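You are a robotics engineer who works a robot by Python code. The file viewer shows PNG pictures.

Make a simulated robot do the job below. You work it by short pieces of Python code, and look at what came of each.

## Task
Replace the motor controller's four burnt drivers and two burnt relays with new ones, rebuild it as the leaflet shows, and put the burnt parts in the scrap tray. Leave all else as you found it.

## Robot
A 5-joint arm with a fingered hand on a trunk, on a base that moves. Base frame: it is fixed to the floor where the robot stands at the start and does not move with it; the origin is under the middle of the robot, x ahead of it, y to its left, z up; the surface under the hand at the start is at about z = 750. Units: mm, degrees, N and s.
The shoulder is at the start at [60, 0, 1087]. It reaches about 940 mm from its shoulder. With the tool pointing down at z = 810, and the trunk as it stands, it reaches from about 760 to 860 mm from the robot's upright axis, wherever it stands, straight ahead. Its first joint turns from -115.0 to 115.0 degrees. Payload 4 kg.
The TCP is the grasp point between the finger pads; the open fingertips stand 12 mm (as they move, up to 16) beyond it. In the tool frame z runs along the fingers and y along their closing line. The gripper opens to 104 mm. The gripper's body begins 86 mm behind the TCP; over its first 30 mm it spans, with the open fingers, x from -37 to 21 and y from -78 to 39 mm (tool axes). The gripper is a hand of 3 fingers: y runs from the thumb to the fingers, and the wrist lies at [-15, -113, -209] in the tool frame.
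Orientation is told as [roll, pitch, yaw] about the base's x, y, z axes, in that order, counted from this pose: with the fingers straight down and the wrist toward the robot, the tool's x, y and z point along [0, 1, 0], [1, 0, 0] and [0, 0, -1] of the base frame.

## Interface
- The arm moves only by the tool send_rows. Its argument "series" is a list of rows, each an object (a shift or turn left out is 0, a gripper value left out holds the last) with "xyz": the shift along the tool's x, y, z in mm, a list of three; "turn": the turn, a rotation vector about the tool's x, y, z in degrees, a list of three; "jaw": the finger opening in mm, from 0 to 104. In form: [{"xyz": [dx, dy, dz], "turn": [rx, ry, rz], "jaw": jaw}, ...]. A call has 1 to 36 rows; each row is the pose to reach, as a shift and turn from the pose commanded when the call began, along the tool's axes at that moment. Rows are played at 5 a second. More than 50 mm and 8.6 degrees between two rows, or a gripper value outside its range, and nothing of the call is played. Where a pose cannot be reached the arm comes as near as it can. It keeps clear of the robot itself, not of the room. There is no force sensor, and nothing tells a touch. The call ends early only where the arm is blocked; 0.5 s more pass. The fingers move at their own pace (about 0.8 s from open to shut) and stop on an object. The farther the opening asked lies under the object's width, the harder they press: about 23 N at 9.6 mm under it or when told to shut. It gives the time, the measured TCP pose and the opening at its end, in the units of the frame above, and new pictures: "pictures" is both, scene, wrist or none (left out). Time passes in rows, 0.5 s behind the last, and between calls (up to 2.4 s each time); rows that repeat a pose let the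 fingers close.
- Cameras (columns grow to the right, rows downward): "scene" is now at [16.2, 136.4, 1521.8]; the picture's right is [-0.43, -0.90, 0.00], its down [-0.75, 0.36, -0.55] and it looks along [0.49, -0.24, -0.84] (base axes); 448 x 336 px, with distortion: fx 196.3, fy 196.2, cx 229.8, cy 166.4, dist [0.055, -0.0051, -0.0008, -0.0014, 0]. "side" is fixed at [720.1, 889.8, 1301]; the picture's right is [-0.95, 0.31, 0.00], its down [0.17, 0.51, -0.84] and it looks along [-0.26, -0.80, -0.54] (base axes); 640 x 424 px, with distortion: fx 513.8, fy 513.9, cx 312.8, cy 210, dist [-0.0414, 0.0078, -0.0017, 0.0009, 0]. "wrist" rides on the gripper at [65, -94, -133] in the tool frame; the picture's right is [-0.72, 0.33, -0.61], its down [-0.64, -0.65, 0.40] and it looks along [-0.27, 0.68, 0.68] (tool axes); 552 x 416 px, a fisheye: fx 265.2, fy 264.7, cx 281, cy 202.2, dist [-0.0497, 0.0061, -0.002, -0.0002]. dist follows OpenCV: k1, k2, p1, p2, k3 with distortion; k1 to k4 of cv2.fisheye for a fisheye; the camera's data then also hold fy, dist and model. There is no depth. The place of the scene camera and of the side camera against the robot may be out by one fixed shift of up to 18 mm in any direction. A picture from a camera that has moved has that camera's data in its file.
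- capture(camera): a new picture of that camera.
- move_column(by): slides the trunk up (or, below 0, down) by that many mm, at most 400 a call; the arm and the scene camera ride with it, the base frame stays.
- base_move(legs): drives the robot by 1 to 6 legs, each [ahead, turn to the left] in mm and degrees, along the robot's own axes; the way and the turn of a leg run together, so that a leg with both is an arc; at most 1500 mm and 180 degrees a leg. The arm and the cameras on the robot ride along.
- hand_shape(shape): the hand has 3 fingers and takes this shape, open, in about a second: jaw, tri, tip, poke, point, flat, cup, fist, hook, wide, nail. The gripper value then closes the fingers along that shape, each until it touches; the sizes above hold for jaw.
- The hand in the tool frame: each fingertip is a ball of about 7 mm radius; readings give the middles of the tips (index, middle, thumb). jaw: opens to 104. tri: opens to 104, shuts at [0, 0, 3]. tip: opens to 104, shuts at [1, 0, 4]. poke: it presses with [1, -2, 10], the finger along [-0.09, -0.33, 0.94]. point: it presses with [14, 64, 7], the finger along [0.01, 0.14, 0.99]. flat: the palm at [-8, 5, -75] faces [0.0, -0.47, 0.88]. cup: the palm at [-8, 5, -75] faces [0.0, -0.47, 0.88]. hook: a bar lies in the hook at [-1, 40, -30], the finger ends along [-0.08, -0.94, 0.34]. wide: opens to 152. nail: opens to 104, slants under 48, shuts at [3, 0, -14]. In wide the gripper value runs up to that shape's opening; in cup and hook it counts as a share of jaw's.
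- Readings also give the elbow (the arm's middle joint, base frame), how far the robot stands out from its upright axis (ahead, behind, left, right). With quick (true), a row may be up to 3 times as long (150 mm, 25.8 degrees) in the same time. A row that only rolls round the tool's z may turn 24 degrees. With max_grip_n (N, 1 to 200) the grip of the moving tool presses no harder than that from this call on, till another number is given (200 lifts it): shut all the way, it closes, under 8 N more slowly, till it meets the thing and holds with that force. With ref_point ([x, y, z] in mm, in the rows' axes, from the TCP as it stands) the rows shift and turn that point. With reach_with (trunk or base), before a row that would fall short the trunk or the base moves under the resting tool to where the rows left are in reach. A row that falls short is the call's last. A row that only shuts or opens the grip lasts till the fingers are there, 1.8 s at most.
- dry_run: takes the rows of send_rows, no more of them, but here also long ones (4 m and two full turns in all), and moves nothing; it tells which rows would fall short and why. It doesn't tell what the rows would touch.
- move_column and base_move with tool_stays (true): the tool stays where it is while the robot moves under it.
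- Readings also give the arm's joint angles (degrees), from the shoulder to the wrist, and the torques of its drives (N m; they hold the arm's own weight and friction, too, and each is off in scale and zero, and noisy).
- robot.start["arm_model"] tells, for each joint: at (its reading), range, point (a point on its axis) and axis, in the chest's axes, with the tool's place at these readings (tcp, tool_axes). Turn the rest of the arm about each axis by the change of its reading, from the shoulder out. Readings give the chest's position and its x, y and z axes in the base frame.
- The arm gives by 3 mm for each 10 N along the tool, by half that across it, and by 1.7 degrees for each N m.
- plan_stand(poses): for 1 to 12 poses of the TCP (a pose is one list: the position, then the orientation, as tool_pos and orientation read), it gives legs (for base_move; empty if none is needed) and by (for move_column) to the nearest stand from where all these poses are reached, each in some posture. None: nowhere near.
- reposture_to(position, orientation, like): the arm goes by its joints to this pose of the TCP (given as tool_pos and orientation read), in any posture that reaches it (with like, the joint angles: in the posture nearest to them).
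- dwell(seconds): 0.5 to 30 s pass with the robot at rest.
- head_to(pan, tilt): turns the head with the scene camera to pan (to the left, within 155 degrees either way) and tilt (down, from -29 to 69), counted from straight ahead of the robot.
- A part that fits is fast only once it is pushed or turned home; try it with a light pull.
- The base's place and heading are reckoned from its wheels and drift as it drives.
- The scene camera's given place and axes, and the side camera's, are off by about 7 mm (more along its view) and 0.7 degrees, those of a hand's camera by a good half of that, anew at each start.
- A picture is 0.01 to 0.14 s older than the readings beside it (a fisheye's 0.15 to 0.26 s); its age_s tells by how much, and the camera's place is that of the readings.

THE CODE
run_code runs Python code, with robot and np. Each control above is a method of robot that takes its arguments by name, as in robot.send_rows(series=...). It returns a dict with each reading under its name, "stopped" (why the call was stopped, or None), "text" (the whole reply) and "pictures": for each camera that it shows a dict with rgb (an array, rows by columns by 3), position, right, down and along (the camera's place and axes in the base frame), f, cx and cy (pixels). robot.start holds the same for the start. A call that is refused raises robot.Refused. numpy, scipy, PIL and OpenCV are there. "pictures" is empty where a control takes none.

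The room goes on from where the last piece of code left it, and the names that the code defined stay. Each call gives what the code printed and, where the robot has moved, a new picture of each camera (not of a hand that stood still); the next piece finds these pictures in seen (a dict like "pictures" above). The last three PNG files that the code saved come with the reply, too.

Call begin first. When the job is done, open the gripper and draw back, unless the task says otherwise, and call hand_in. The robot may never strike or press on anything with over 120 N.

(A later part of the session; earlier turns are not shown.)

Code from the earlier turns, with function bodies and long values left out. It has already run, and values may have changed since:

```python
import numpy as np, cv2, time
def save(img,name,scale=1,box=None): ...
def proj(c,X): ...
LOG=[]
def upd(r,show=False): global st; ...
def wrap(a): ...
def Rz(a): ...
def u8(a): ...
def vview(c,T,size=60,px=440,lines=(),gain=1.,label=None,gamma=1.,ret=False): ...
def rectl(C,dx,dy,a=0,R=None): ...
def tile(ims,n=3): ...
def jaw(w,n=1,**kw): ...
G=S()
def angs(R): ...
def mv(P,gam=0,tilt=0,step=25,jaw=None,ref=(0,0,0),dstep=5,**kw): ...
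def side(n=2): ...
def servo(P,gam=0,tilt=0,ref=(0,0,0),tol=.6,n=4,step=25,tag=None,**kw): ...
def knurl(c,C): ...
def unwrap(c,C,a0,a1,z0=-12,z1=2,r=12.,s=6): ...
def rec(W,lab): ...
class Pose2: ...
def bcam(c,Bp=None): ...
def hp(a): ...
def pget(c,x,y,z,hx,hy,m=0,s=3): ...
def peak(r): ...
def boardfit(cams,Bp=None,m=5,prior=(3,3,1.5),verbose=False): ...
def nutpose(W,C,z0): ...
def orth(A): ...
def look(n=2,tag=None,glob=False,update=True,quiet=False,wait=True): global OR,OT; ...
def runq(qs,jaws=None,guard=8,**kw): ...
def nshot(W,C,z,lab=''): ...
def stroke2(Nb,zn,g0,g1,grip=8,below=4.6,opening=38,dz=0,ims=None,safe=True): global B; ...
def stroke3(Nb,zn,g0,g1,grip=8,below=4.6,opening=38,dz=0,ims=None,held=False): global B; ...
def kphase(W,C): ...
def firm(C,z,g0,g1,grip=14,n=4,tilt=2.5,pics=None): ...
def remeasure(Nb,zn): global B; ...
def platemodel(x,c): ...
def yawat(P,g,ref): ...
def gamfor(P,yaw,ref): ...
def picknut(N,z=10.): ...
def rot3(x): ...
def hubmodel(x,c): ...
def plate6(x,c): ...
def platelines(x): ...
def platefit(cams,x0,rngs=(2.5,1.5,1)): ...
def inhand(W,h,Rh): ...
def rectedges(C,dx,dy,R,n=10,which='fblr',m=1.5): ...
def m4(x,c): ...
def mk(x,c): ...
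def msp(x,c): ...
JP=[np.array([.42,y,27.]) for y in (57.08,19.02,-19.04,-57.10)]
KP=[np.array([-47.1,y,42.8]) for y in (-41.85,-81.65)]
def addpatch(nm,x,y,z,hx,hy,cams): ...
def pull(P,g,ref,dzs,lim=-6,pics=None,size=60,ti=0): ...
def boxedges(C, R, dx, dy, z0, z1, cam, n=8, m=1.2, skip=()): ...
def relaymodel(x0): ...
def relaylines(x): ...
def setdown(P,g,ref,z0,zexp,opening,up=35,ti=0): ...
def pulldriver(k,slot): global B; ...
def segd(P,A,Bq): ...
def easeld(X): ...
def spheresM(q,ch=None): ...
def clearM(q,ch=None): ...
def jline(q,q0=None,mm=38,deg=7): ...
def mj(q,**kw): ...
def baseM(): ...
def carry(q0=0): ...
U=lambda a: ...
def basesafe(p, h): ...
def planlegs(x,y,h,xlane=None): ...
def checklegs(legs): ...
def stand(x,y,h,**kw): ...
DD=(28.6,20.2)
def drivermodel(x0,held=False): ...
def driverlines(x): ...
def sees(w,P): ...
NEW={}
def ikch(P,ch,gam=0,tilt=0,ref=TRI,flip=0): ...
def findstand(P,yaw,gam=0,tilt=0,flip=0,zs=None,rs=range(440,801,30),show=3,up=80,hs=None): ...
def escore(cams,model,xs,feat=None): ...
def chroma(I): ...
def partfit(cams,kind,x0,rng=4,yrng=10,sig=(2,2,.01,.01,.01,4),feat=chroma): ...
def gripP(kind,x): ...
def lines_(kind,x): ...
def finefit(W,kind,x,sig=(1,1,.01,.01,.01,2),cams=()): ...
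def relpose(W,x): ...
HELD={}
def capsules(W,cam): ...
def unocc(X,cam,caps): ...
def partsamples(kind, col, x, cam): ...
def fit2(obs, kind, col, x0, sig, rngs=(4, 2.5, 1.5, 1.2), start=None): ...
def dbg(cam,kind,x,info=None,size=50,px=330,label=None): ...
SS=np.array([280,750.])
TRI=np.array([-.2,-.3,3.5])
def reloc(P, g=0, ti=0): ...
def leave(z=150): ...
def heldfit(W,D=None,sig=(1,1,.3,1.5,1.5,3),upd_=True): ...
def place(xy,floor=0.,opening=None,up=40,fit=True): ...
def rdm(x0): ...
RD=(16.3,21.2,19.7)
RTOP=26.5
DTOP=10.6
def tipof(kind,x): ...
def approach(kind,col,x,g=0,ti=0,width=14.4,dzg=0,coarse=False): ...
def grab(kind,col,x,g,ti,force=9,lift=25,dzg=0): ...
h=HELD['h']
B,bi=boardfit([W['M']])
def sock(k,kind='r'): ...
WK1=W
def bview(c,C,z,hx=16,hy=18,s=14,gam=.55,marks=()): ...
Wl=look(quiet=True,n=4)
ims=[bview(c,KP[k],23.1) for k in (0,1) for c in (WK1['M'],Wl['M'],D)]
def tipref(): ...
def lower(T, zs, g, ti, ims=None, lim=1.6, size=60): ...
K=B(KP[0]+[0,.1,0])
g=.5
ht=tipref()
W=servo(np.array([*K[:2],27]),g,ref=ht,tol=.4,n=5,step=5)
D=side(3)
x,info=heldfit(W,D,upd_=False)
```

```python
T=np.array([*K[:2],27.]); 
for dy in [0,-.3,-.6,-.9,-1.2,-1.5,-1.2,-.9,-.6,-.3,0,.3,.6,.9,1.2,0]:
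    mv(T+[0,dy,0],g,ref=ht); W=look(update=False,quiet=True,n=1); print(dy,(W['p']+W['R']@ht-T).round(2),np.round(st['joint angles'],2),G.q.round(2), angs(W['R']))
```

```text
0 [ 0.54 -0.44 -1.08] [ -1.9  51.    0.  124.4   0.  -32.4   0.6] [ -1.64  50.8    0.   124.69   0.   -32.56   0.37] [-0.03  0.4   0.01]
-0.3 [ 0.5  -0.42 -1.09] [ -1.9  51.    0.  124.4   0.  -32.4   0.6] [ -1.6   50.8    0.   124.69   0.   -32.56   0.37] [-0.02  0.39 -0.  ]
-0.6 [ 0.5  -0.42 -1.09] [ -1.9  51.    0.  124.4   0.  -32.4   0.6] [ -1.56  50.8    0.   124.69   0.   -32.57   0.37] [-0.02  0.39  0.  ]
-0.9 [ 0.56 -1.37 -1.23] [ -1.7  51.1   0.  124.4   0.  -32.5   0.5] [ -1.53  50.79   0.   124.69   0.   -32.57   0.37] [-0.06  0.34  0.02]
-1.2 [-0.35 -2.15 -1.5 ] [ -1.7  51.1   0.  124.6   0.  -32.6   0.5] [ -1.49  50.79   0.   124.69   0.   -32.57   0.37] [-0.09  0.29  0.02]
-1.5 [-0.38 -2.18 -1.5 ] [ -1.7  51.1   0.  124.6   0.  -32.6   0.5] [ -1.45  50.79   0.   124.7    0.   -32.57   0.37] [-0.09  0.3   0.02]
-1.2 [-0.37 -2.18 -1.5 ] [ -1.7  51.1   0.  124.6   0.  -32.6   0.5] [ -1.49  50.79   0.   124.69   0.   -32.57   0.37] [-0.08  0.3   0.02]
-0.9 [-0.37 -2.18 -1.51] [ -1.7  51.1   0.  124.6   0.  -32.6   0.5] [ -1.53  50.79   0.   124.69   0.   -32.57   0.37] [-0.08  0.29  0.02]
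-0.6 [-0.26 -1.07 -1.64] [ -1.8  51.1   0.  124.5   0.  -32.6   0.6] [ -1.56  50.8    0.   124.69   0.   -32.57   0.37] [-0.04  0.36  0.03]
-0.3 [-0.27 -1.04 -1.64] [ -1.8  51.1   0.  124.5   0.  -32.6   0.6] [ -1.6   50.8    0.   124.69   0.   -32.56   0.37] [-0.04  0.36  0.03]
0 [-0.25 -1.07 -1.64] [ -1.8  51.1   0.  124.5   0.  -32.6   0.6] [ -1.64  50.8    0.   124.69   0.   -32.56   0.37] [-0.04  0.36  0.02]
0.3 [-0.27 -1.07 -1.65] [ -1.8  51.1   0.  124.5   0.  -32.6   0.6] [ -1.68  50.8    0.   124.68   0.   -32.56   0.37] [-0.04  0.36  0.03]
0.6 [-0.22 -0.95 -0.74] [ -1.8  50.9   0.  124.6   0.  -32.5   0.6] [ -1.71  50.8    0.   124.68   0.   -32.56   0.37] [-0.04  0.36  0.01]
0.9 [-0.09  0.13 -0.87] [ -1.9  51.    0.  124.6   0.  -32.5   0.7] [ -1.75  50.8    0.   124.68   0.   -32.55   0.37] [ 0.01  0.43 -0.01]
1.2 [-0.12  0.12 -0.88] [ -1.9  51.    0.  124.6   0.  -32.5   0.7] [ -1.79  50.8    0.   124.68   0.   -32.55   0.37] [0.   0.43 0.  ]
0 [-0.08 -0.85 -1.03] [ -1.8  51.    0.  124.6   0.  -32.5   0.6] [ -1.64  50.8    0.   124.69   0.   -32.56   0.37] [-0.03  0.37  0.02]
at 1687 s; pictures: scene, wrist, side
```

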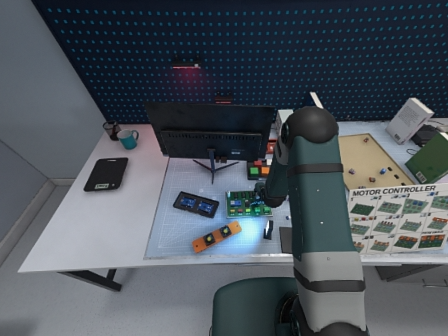

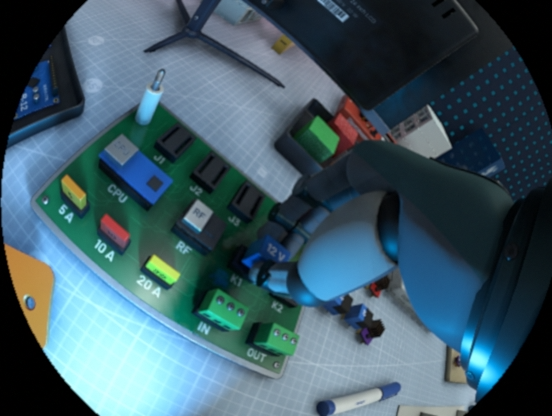

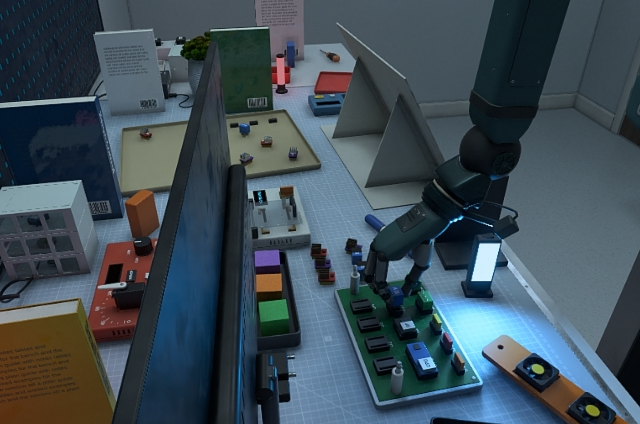

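```python
G.dp=G.dp+[0.,-.75,-1.1]
ims=[]
W,x=lower(K[:2],[27.5,24.5,23,21.5,20,18.5],g,0,ims)
save(tile(ims,3),'a.png')
```

```text
cmd 27.5 hand e [ 0.54 -0.15  0.26] part [387.6 412.   54.5   1.    1.5   1.4] w 12.8 Pose(433.04,456.06,1.62) 17
cmd 24.5 hand e [0.81 0.17 0.17] part [387.8 412.3  51.5   2.2   1.6   1.2] w 12.8 Pose(433.02,456.03,1.61) 17
cmd 23.0 hand e [0.81 0.35 0.86] part [387.7 412.3  50.7   2.3   1.3   2.4] w 12.1 Pose(433.00,456.03,1.61) 17
cmd 21.5 hand e [0.81 0.26 0.89] part [387.8 412.1  49.2   2.9   1.2   2.7] w 12.2 Pose(433.02,456.05,1.62) 17
cmd 20.0 hand e [0.85 0.24 1.59] part [387.9 411.9  48.5   3.    1.    3. ] w 12.2 Pose(433.00,456.05,1.62) 17
cmd 18.5 hand e [ 0.49 -0.24  2.07] part [387.5 411.3  47.7   4.    0.    2.6] w 12.8 Pose(433.02,456.03,1.62) 16
at 1694 s; pictures: scene, wrist, side, a.png
```

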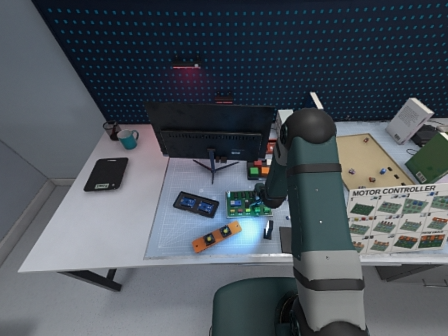

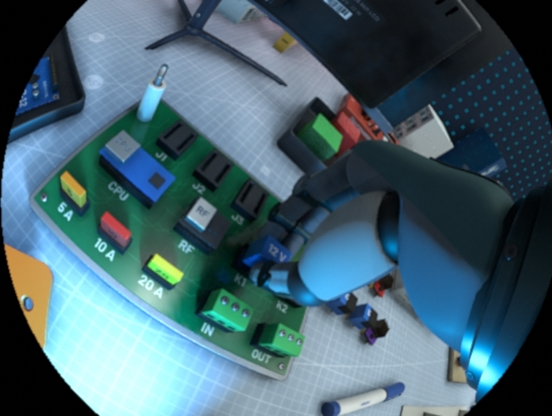

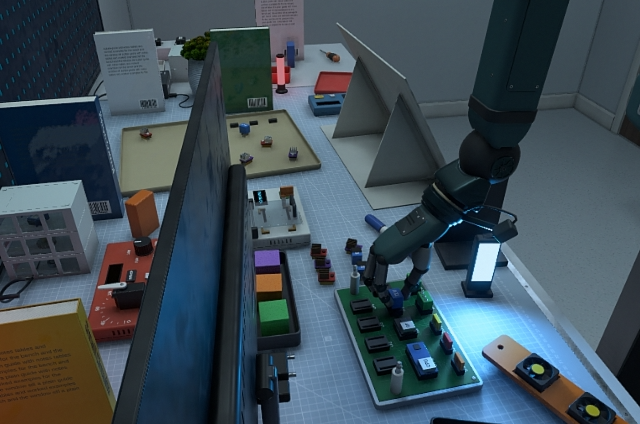

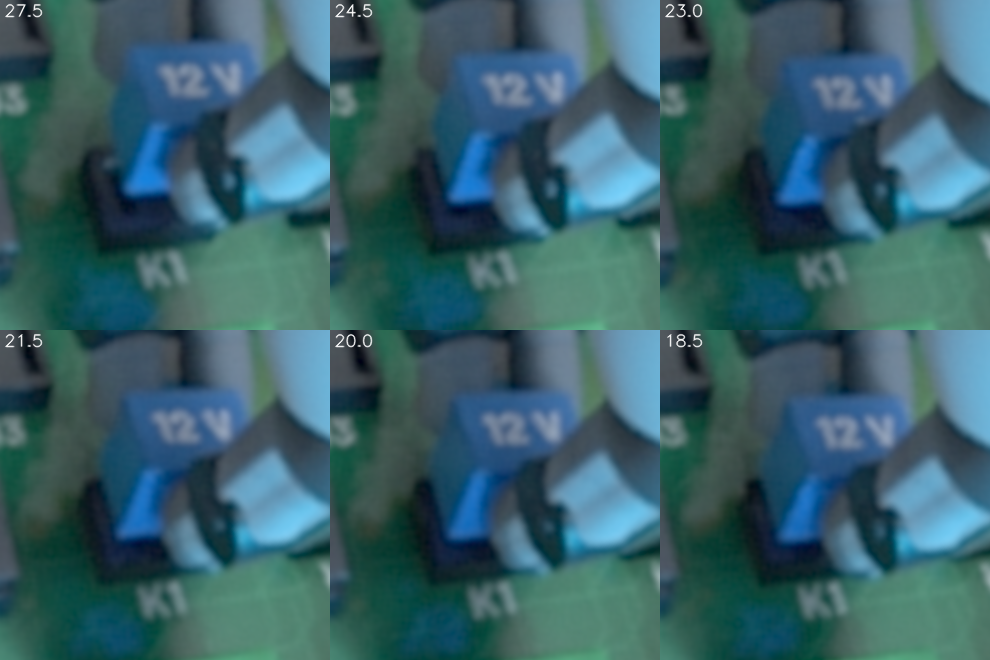

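```python
W=look(update=False,quiet=True,n=4); D=side(4); x,info=heldfit(W,D,sig=(2,2,2,4,4,4),upd_=False); print('tip',tipof('r',x),K,info['sd'],st['fingertips'],W['err'],angs(W['R']))
save(tile([dbg(W['M'],'r',x,info,size=50,px=500),dbg(D,'r',x,info,size=60,px=500),vview(W['M'],[*K[:2],30],45,500,gamma=.5),vview(D,[*K[:2],30],55,500,gamma=.5)],2),'a.png')
```

```text
held [387.28 411.59  47.94   3.59   0.48   2.21] d [-0.25 -0.19  0.87  1.63  0.69  0.27] [40, 56] 0.11
tip [387.   413.23  21.5 ] [387.13 412.96  42.8 ] [0.12 0.12 0.16 0.51 0.8  0.88] [[8.0, 12.0, 3.9], [-8.4, 12.7, 3.9], [-0.7, -14.0, 3.1]] [ 0.4  -0.25  2.09] [-0.04  0.42  0.16]
at 1695 s; pictures: scene, wrist, side, a.png
```

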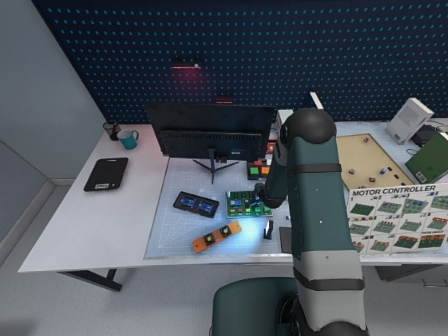

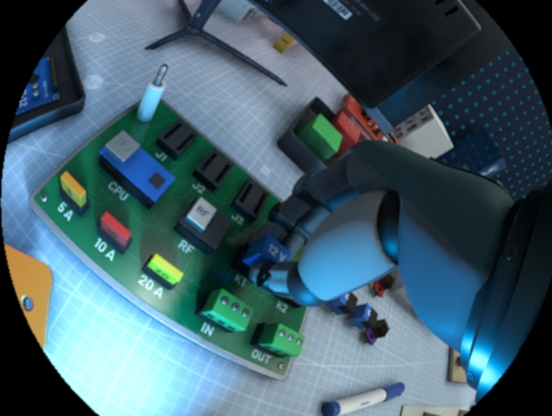

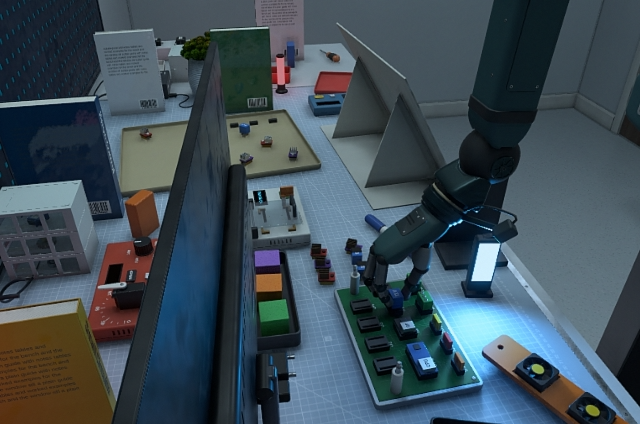

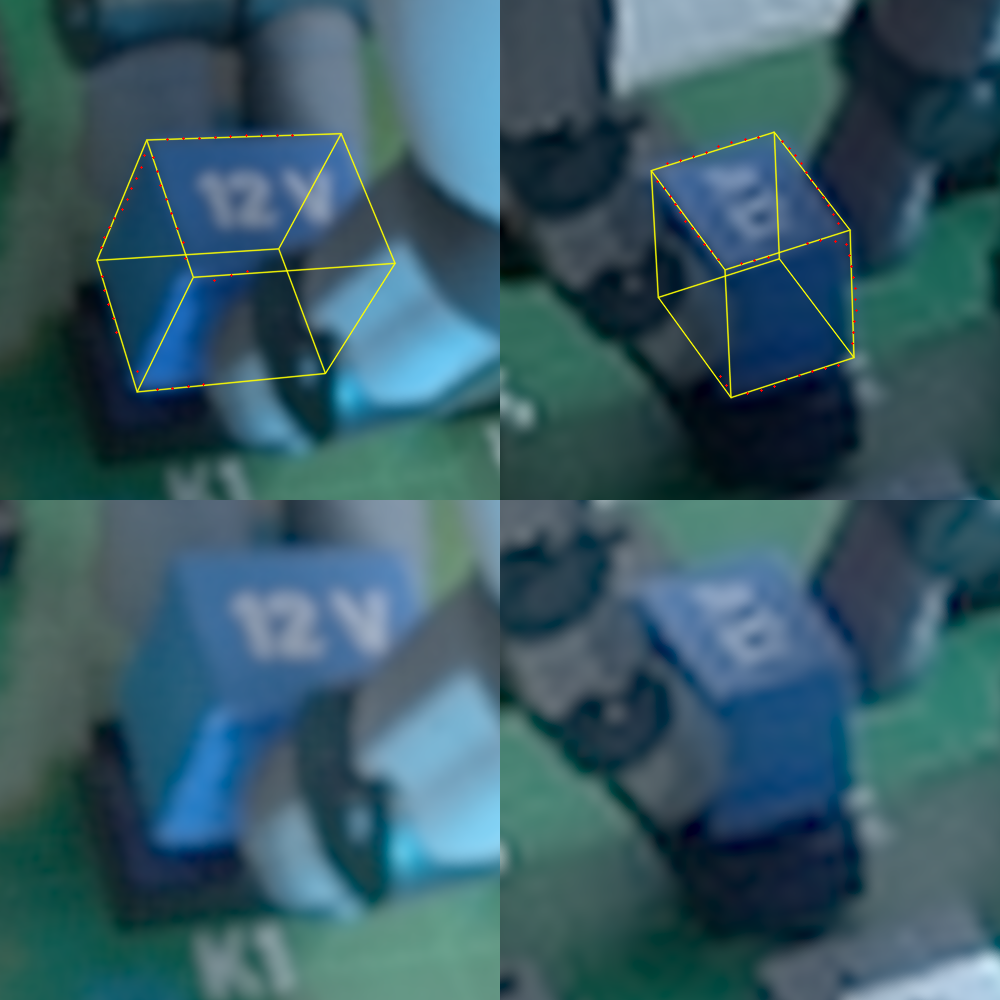

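```python
ims=[]
W,x=lower(K[:2]+[-.4,1.3],[19,17.5,16],g,0,ims,lim=2.8)
D=side(4); x,info=heldfit(W,D,sig=(2,2,2,4,4,4),upd_=False); print('tip',tipof('r',x),K)
ims.append(dbg(D,'r',x,info,size=60))
save(tile(ims,2),'a.png')
```

```text
cmd 19.0 hand e [ 0.41 -0.45  1.3 ] part [386.9 412.7  47.1   1.   -1.3   2.7] w 12.8 Pose(433.02,456.02,1.61) 16
cmd 17.5 hand e [0.78 0.14 2.37] part [387.3 413.2  46.8   0.4  -0.3   2.8] w 12.8 Pose(433.00,456.04,1.62) 16
cmd 16.0 hand e [ 0.95 -0.15  3.27] part [387.3 412.9  46.8   1.2   0.5   1.4] w 12.9 Pose(433.03,456.06,1.62) 16
held [387.26 413.13  46.93   0.65   0.69   1.22] d [-0.36 -0.06  1.18 -1.36  0.9  -0.82] [38, 58] 0.2
tip [386.93 413.42  20.43] [387.13 412.96  42.8 ]
at 1698 s; pictures: scene, wrist, side, a.png
```

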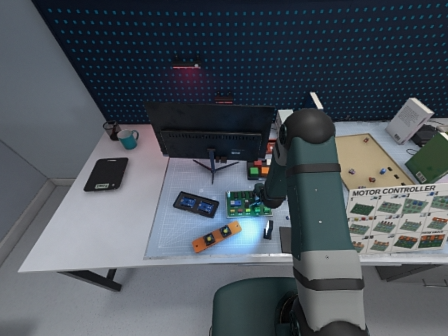

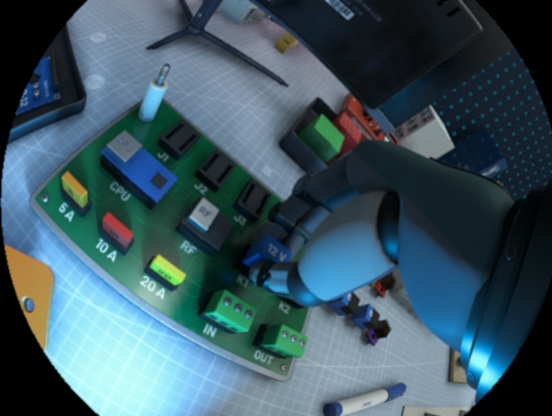

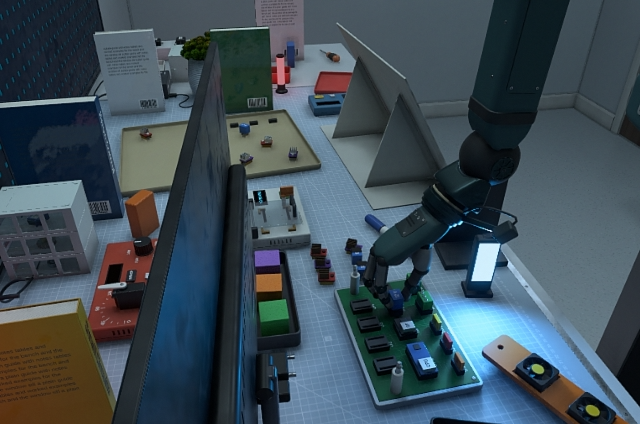

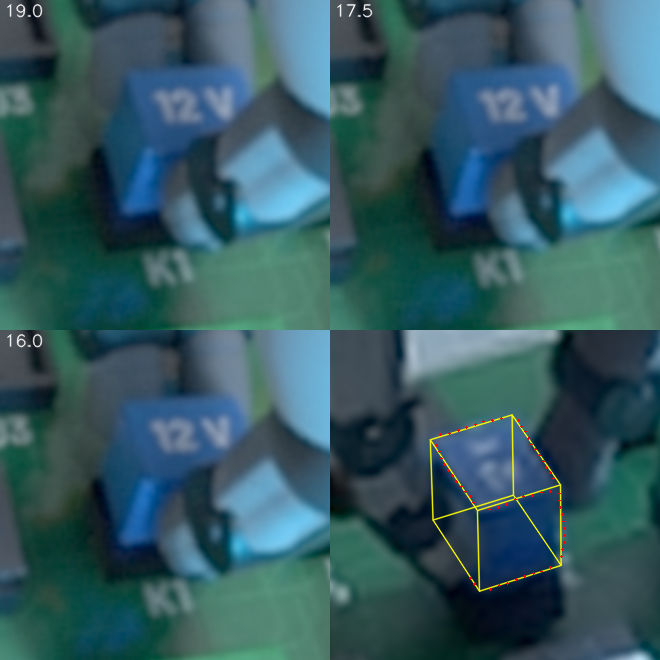

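```python
jaw(0,max_grip_n=20)
ims=[]
W,x=lower(K[:2]+[-.8,1.1],[14.5,13,11.5],g,0,ims,lim=6)
D=side(4); x,info=heldfit(W,D,sig=(2,2,2,4,4,4),upd_=False); print('tip',tipof('r',x),K,st['fingertips'])
ims.append(dbg(D,'r',x,info,size=60))
save(tile(ims,2),'a.png')
```

```text
cmd 14.5 hand e [ 1.24 -0.31  4.45] part [387.4 413.1  46.8   0.9   0.9   1.9] w 11.6 Pose(432.99,456.04,1.61) 16
cmd 13.0 hand e [0.94 0.28 3.72] part [387.3 413.5  44.4  -0.4   0.7   2.1] w 11.6 Pose(433.00,456.04,1.60) 16
cmd 11.5 hand e [0.69 0.16 3.97] part [386.9 413.4  43.4  -0.4   0.2   1.5] w 11.5 Pose(433.00,456.04,1.60) 16
held [387.07 413.44  43.26  -0.75   0.42   1.7 ] d [ 0.22  0.16  1.31 -2.77  0.88 -0.35] [33, 55] 0.13
tip [386.89 413.09  16.76] [387.13 412.96  42.8 ] [[9.5, 11.3, 4.1], [-9.3, 13.6, 3.8], [-0.9, -12.6, 3.5]]
at 1702 s; pictures: scene, wrist, side, a.png
```

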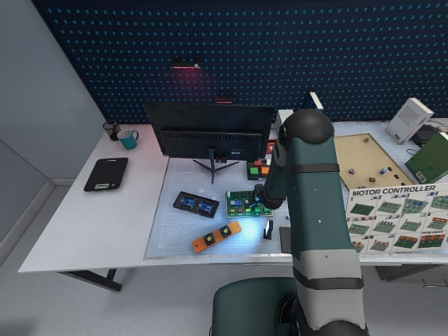

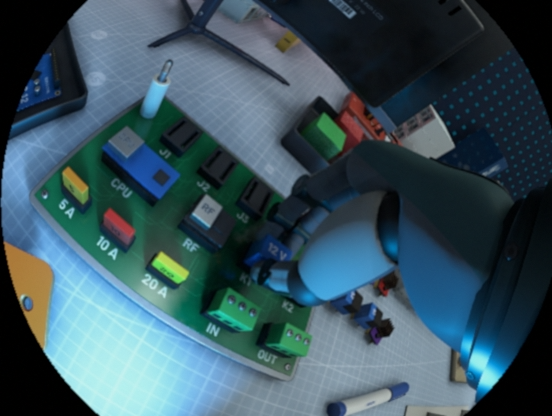

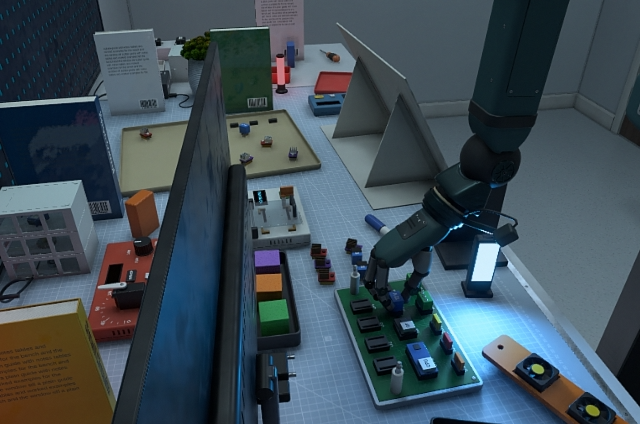

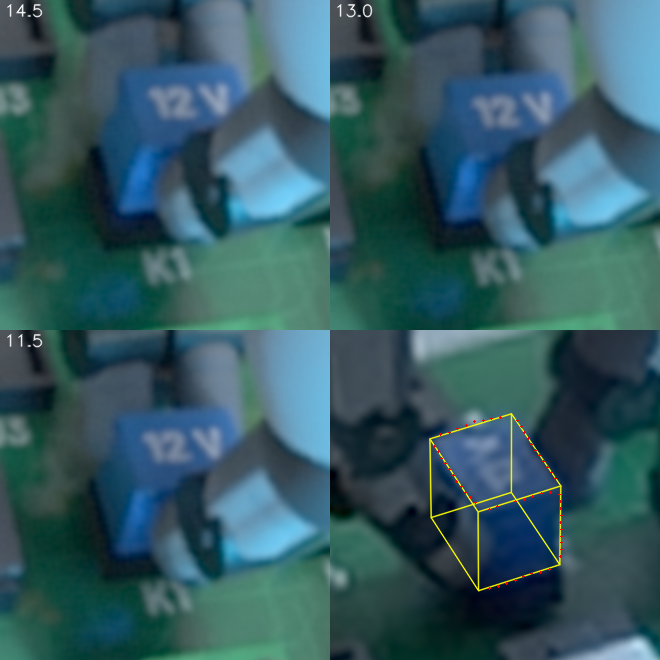

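```python
ims=[]; T=K[:2]+[-.8,.9]
W,x=lower(T,[10,8.8],g,0,ims,lim=7)
ht=tipref(); mv([*T,14.5],g,ref=ht,step=3); jaw(25,max_grip_n=5); mv([*T,45],g,ref=ht,step=6); W=look(quiet=True,n=4); D=side(4)
x,info=fit2([(W['M'],W,None),(D,W,None)],'r','r',[*K[:2],42.8,0,0,B.a],[1,1,2,2,2,3]); print(x,info['n'],info['med'],B.inv(x[:3]),boardfit(W['M']))
ims+=[dbg(W['M'],'r',x,info,size=60),dbg(D,'r',x,info,size=60)]
save(tile(ims,2),'a.png')
```

```text
cmd 10.0 hand e [0.8  0.18 5.  ] part [387.2 412.7  42.8   0.9   0.1   2.5] w 11.6 Pose(433.01,456.02,1.58) 16
cmd 8.8 hand e [0.83 0.25 5.98] part [387.3 412.7  42.7   1.    0.2   2.8] w 11.7 Pose(432.99,456.02,1.58) 16
[386.92 413.06  42.94   0.17  -0.81   1.17] [51, 63] 0.12 [-47.31 -41.65  42.94] (Pose(433.00,456.02,1.60), {'n': 18, 'med': 0.09})
at 1708 s; pictures: scene, wrist, side, a.png
```

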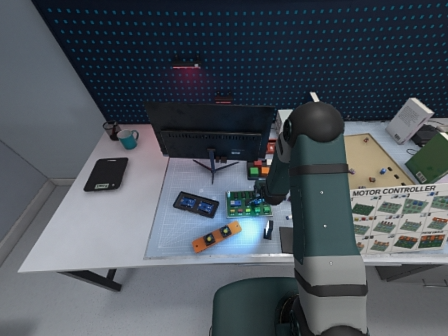

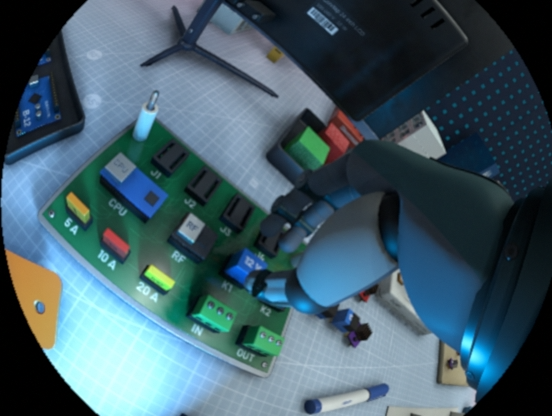

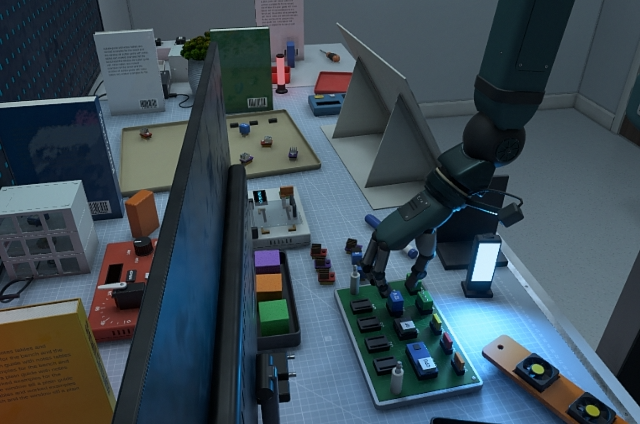

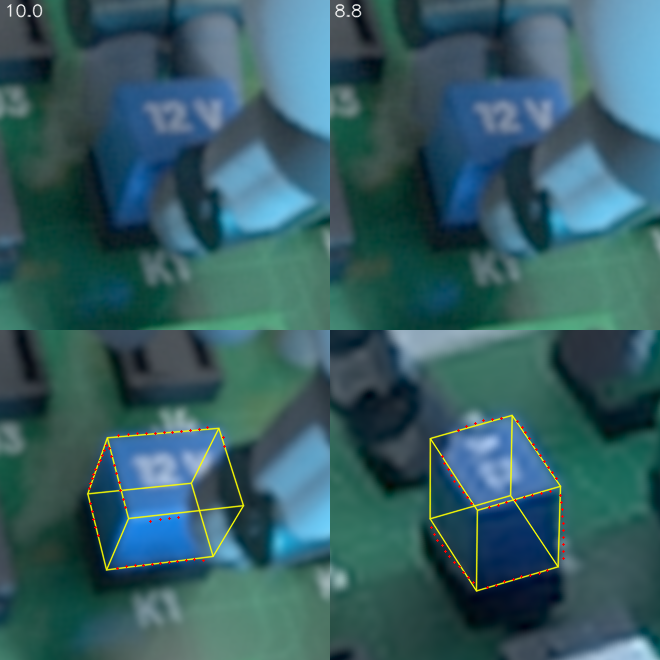

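```python
SEAT={'K1':x}
xA=NEW['A'].copy(); xA[2]=29.4
print(findstand(gripP('r',xA),xA[5]+90,rs=range(540,801,20),hs=[0,-10,-20],show=6))
for nm,dy in (('P1',90),('P2',-90),('R1',180),('R2',12)):
    xx=NEW[nm].copy(); xx[2]=13.6; print(nm); findstand(gripP('d',xx),wrap(xx[5]+dy),rs=range(440,821,20),hs=[0,-10],show=3)
```

```text
560 425 [64.3 78.6  0. ] (98, 'easel', 18) 52 [  2.  59.   0. 104.   0. -20.  -0.] -39.1
   580 425 [49.1 91.6  0. ] (95, 'easel', 18) 66 [  1.  61.   0. 100.   0. -18.  -0.] -39.1
   580 425 [ 50. 102. -10.] (95, 'easel', 18) 48 [  1.  61.   0. 100.   0. -18.  -0.] -39.1
   600 425 [ 33.9 104.6   0. ] (92, 'easel', 18) 78 [  1.  62.   0.  95.   0. -15.  -0.] -39.2
   600 425 [ 34.8 115.  -10. ] (92, 'easel', 18) 64 [  1.  62.   0.  95.   0. -15.  -0.] -39.2
   620 425 [ 18.7 117.6   0. ] (88, 'easel', 18) 90 [  1.  64.   0.  91.   0. -11.  -0.] -39.2
[64.3 78.6  0. ]
P1
   440 425 [-33.  -28.1   0. ] (-7, 'easel', 8) 134 [  2.  54.   0. 127.   0. -38.  -0.] -13.0
   440 425 [-32.1 -17.7 -10. ] (-7, 'easel', 8) 111 [  2.  54.   0. 127.   0. -38.  -0.] -13.0
   460 425 [-52.3 -23.    0. ] (-7, 'easel', 8) 151 [  2.  55.   0. 123.   0. -35.  -0.] -13.1
P2
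   640 425 [ 61.4 340.2   0. ] (93, 'flasher', 9) 53 [ 1. 66.  0. 85.  0. -8. -0.] -45.6
   660 425 [ 47.7 354.9   0. ] (93, 'flasher', 9) 67 [ 1. 68.  0. 80.  0. -5. -0.] -45.6
   660 425 [ 48.6 365.3 -10. ] (93, 'flasher', 9) 50 [ 1. 68.  0. 80.  0. -5. -0.] -45.6
R1
   440 425 [  11.7 -127.9  -10. ] (37, 'easel', 8) 49 [  2.  54.   0. 127.   0. -38.  -0.] -7.8
   460 425 [  -8.9 -134.9    0. ] (37, 'easel', 8) 48 [  2.  55.   0. 123.   0. -35.  -0.] -7.8
   460 425 [  -8.  -124.5  -10. ] (37, 'easel', 8) 57 [  2.  55.   0. 123.   0. -35.  -0.] -7.8
R2
   780 425 [ 97.1 121.7   0. ] (67, 'easel', 26) 23 [ 1. 93.  0. 25.  0. 25. -0.] -33.4
   760 425 [113.6 110.4   0. ] (94, 'easel', 25) 9 [ 1. 85.  0. 42.  0. 16. -0.] -33.3
   780 425 [ 98.  132.2 -10. ] (67, 'easel', 26) 0 [ 1. 93.  0. 25.  0. 25. -0.] -33.4
at 1708 s; pictures: none, as the robot has not moved
```

```python
leave(160); carry(); stand(42,98,0); W=reloc([530,-120,170]); print(clearM(G.q))
save(W['M'],'a.png',2)
```

```text
legs [[-76.5, 0.0], [0.0, -88.7], [297.0, 0.0], [0.0, 90.0], [257.0, 0.0]] (80, 'easel', 0) 71 [42. 98.  0.]
global (np.float64(0.30000000000000426), array([ 0.7, -4. ]), [array([3.1, 1.3, 1.5, 1.4, 1.5], dtype=float32), array([3.3, 1.8, 1.8, 1.9, 1.8], dtype=float32)], np.float64(0.0166), 59010)
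#511 tool [ 527.48 -115.3   173.79] ang [-30.96  -0.04   0.27] err [-0.  0. -0.] w 25.5 | n 1430 0.1 0.98 [ 0.37  0.77 -1.06  0.02  0.01 -0.03]
base [ 53.55 111.41   4.86]
(128, 'easel', 7)
at 1729 s; pictures: scene, wrist, side, a.png
```

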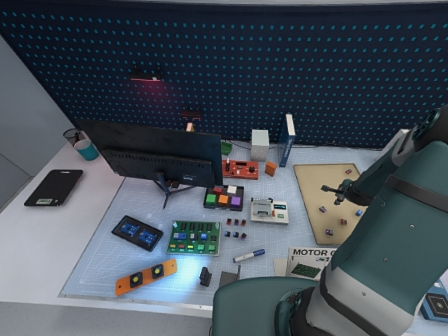

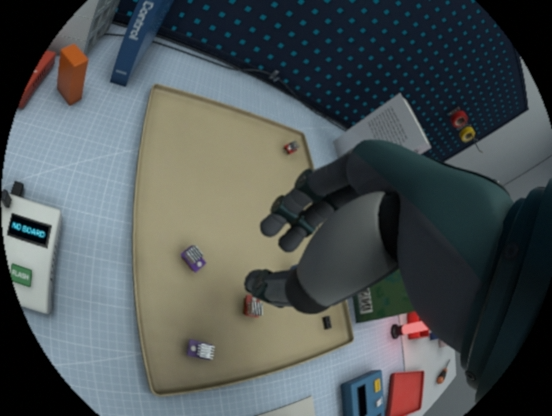

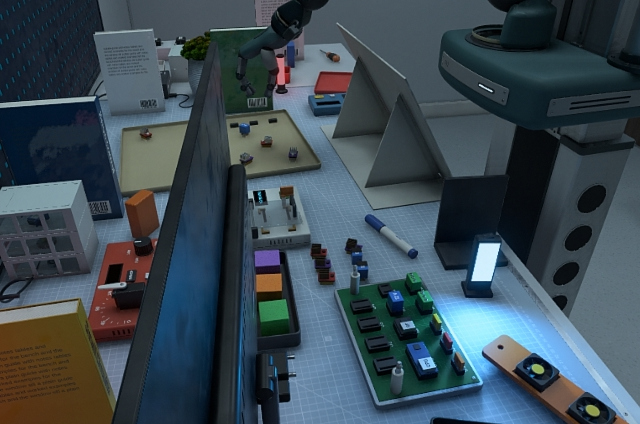

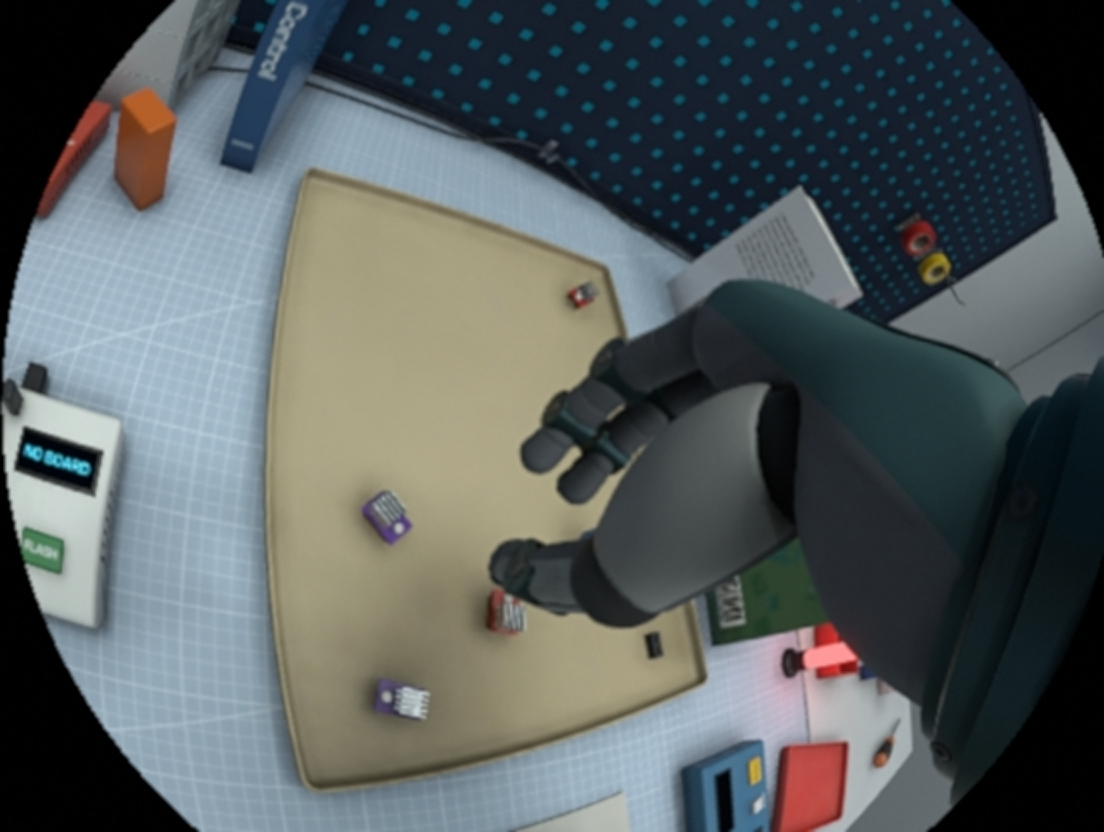

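```python
print(basesafe(baseM()[:2],baseM()[2]), yawat(gripP('r',xA),0,TRI), xA[5]+90)
print([ (l.get('text','')[:300]) for l in LOG[-12:] if 'base' in l.get('text','').lower()[:200]][:2])
mv([*xA[:2],120],0,ref=TRI,jaw=32); W=look(n=3)
x,info=partfit([W['M']],'r',xA,rng=3,yrng=6); print(x,info.get('score'))
save(tile([dbg(W['M'],'r',x,None,size=90,px=500),vview(W['M'],xA[:3],200,500,gamma=.7)],2),'a.png')
```

```text
58 -42.68044673417448 -40.606486507055564
[]
#512 tool [ 561.97 -273.39  121.38] ang [-42.33  -0.05  -0.44] err [ 2.69  1.2  -2.12] w 31.5 | n 1026 0.16 0.96 [-0.06  0.24 -0.23  0.07 -0.03 -0.05]
[ 558.49 -274.78   29.4     0.      0.   -135.87] 4.67
at 1731 s; pictures: scene, wrist, side, a.png
```

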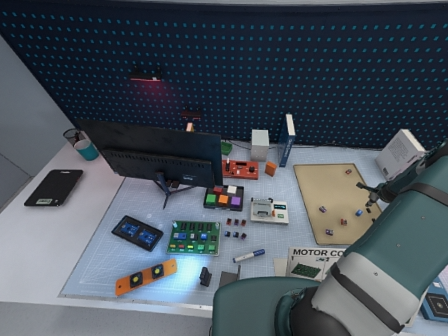

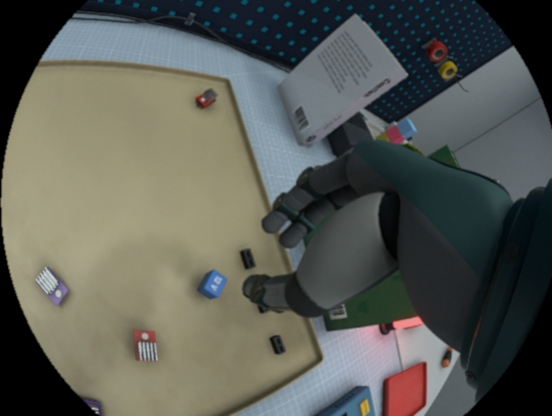

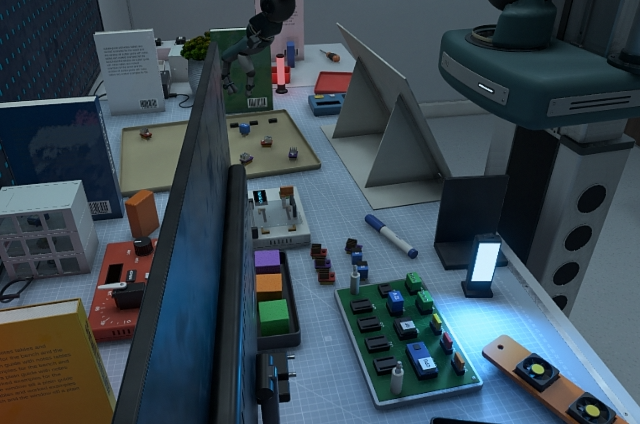

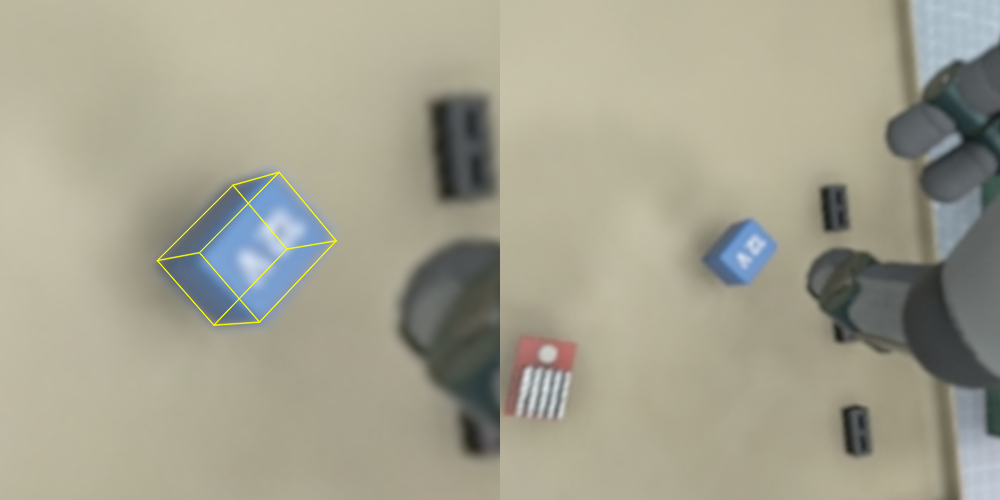

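```python
xA=x.copy(); gA=1.5
xA,ims=approach('r','r',xA,gA,0,width=21.2)
save(tile(ims,2),'a.png')
```

```text
part [ 558.23 -274.61   29.42    0.      0.   -131.56] [77, 58] 0.11 hand yaw -44.68485548058378 (100, 'green', 3)
#516 servo [ 558.23 -274.61   36.62] e [ 1.02 -0.26  0.33] ang [-44.82   1.48   0.14] it 2 w 31.5 n 591 0.98
part [ 558.44 -274.91   29.43    0.      0.   -130.82] [56] 0.2
#518 servo [ 558.44 -274.91   23.63] e [ 0.12  0.25 -0.46] ang [-44.97   1.59  -0.25] it 1 w 31.5 n 437 0.98
tips [[22.9, 9.2, -0.2], [23.1, -8.2, -1.5], [-23.8, 0.3, 0.5]] (92, 'easel', 18)
at 1739 s; pictures: scene, wrist, side, a.png
```

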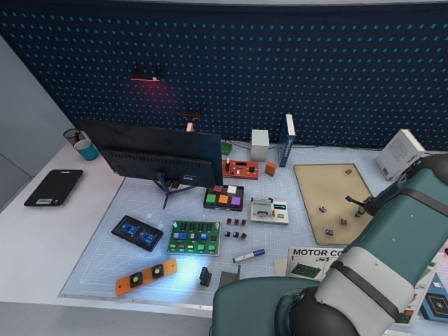

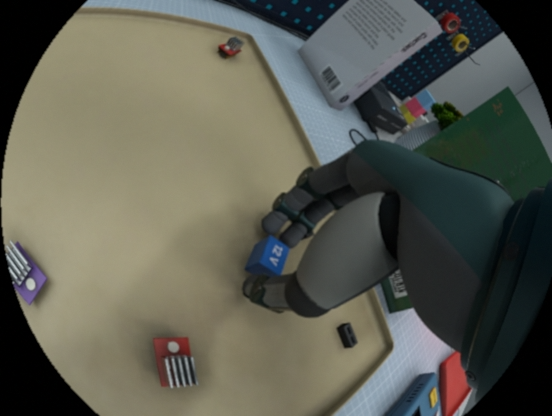

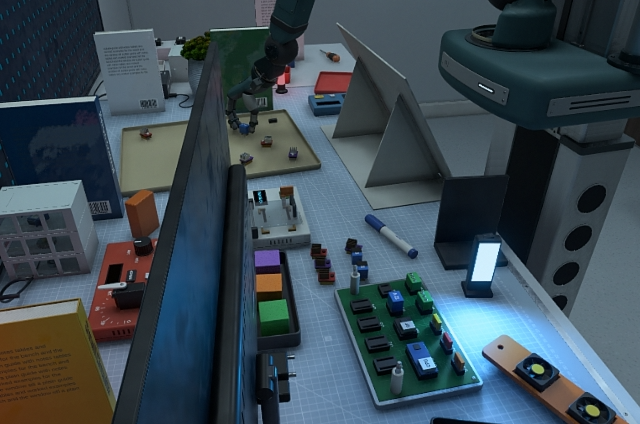

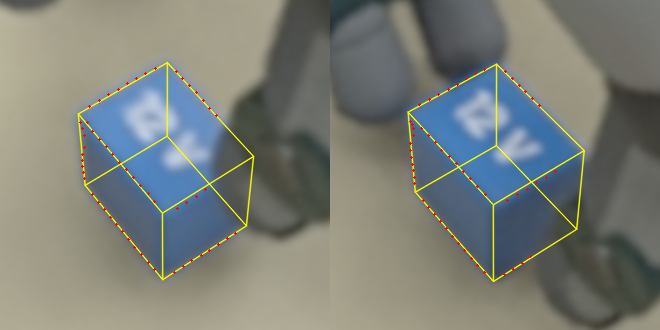

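```python
gA=-1.; W=servo(gripP('r',xA),gA,0,ref=TRI,tol=.6,n=3)
ims=grab('r','r',xA,gA,0,force=9)
save(tile(ims,2),'a.png'); print(st['fingertips'])
```

```text
#519 servo [ 558.44 -274.91   23.63] e [-0.49 -0.16 -0.13] ang [-41.36  -1.01   0.07] it 1 w 31.5 n 378 0.98
gripped [ 558.3  -274.85   29.46    0.74    0.6  -131.03] d [-0.14  0.06  0.04  0.74  0.6  -0.22] [43] 0.21 17.0 [[9.7, 15.3, 3.8], [-8.3, 13.7, 3.8], [0.5, -18.3, 2.7]]
held [ 558.71 -275.38   54.73    0.72    1.06 -131.36] d [-0.14 -0.06  0.12 -0.04  0.45 -0.35] [44] 0.29
in hand [-0.02 -0.24 -2.62] yaw off -90.00950471558633 17.0
[[9.7, 15.3, 3.8], [-8.3, 13.7, 3.8], [0.5, -18.3, 2.7]]
at 1745 s; pictures: scene, wrist, side, a.png
```

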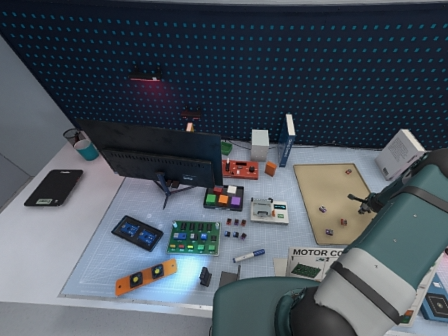

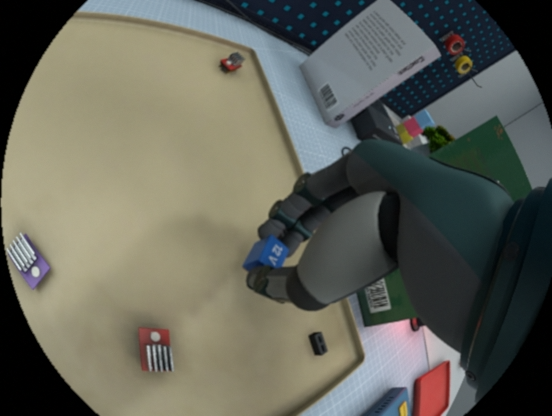

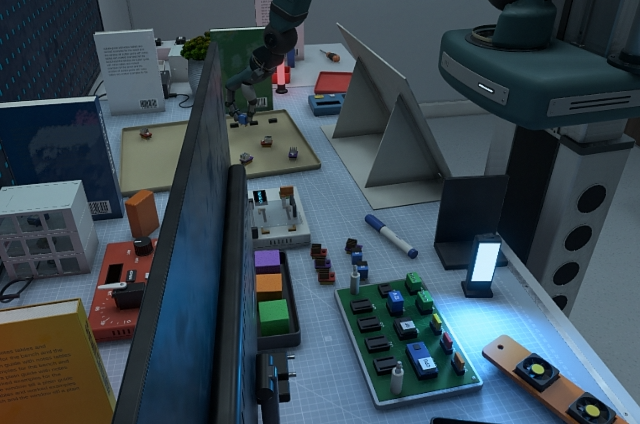

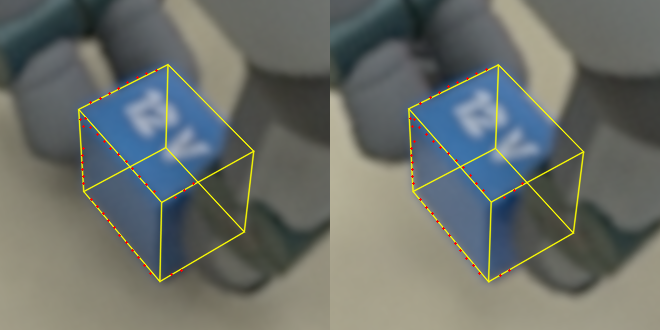

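```python
leave(170); carry(); stand(-65,339,0); W=reloc([*SS,150]); x,info=heldfit(W,upd_=False); print(yawat([*SS,25],HELD['g'],TRI))
save(W['M'],'a.png',2)
```

```text
legs [[-269.5, 0.0], [0.0, 85.1], [250.4, 0.0], [0.0, -90.0], [150.0, 0.0]] (83, 'easel', 0) 83 [-65. 339.  -0.]
global (np.float64(3.552713678800501e-15), array([0.7, 2.4]), [array([1. , 0.7, 0.4, 0.3, 0.7], dtype=float32), array([1.6, 0.6, 0.7, 0.8, 1. ], dtype=float32)], np.float64(0.006), 110739)
#522 tool [278.52 749.89 152.45] ang [55.61  0.01  0.26] err [-0.01 -0.07 -0.12] w 16.7 | n 797 0.133 0.97 [-0.84 -1.02  0.59  0.04 -0.09  0.22]
base [-56.97 323.63  -4.3 ]
held [278.52 750.65 155.19   1.06   0.53 -28.92] d [ 0.12  0.98  0.12  0.17 -1.54  5.47] [37] 0.18
56.968715676650476
at 1770 s; pictures: scene, wrist, side, a.png
```

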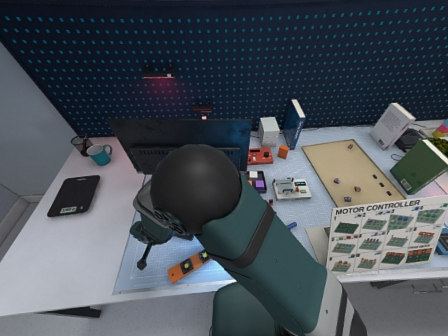

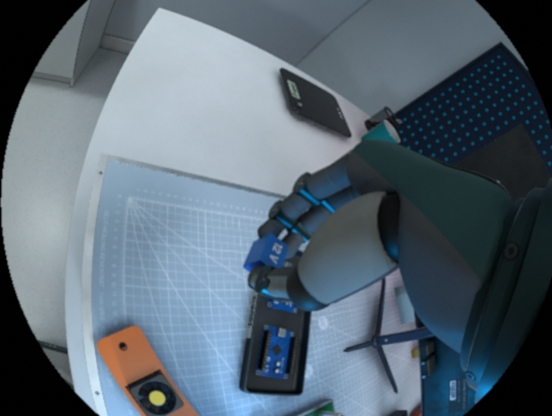

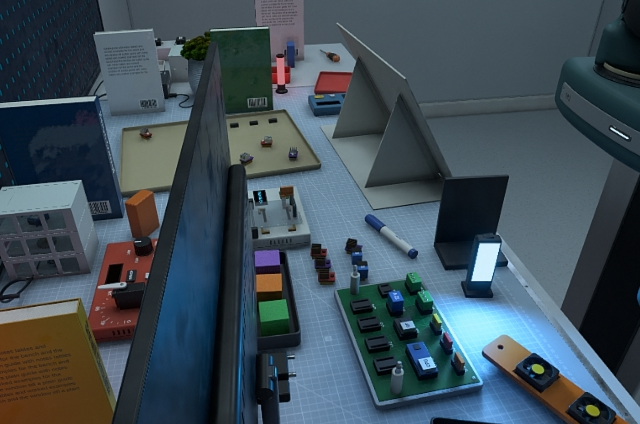

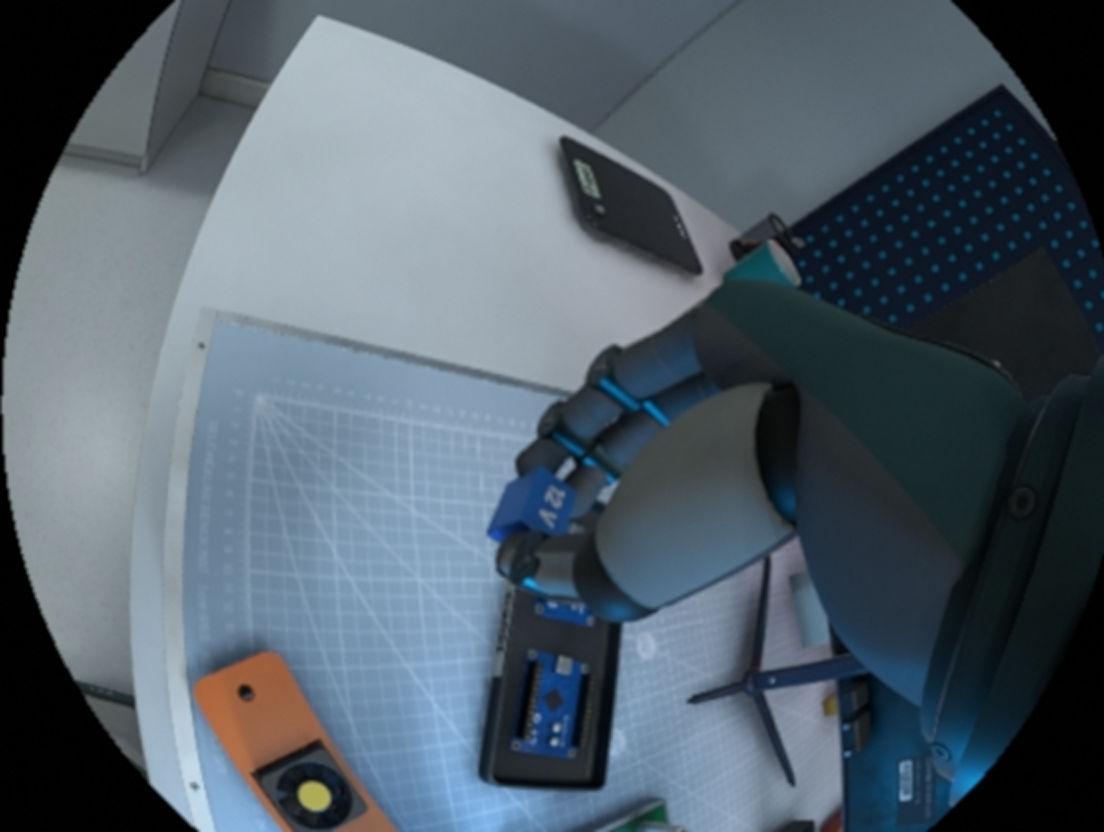

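```python
x,info=heldfit(W)
xA,ims=place(SS); save(tile(ims,3),'a.png')
print(findstand(gripP('r',xA),xA[5]-1,tilt=7,rs=range(440,701,30),hs=[0]))
```

```text
held [278.52 750.65 155.19   1.06   0.53 -28.92] d [ 0.12  0.98  0.12  0.17 -1.54  5.47] [37] 0.18
held [282.06 751.    34.73   0.67   0.51 -28.86] d [-0.23  0.26  0.01  0.24  1.   -1.19] [37] 0.14
  cmd 25.7 at 27.04 (stands at 26.2)
placed [277.96 747.57  26.13   0.    -0.   -25.73] [53, 62] 0.21
   440 424 [-181.5  932.1    0. ] (239, 'monitor', 1) 124 [  2.  58.   0. 129.   0. -51.  -0.] -24.8
   470 424 [-208.3  945.6    0. ] (239, 'monitor', 1) 132 [  2.  58.   0. 124.   0. -46.  -0.] -24.9
   500 424 [-235.1  959.1    0. ] (239, 'monitor', 1) 141 [  2.  58.   0. 119.   0. -41.  -0.] -25.0
[-181.5  932.1    0. ]
at 1780 s; pictures: scene, wrist, side, a.png
```

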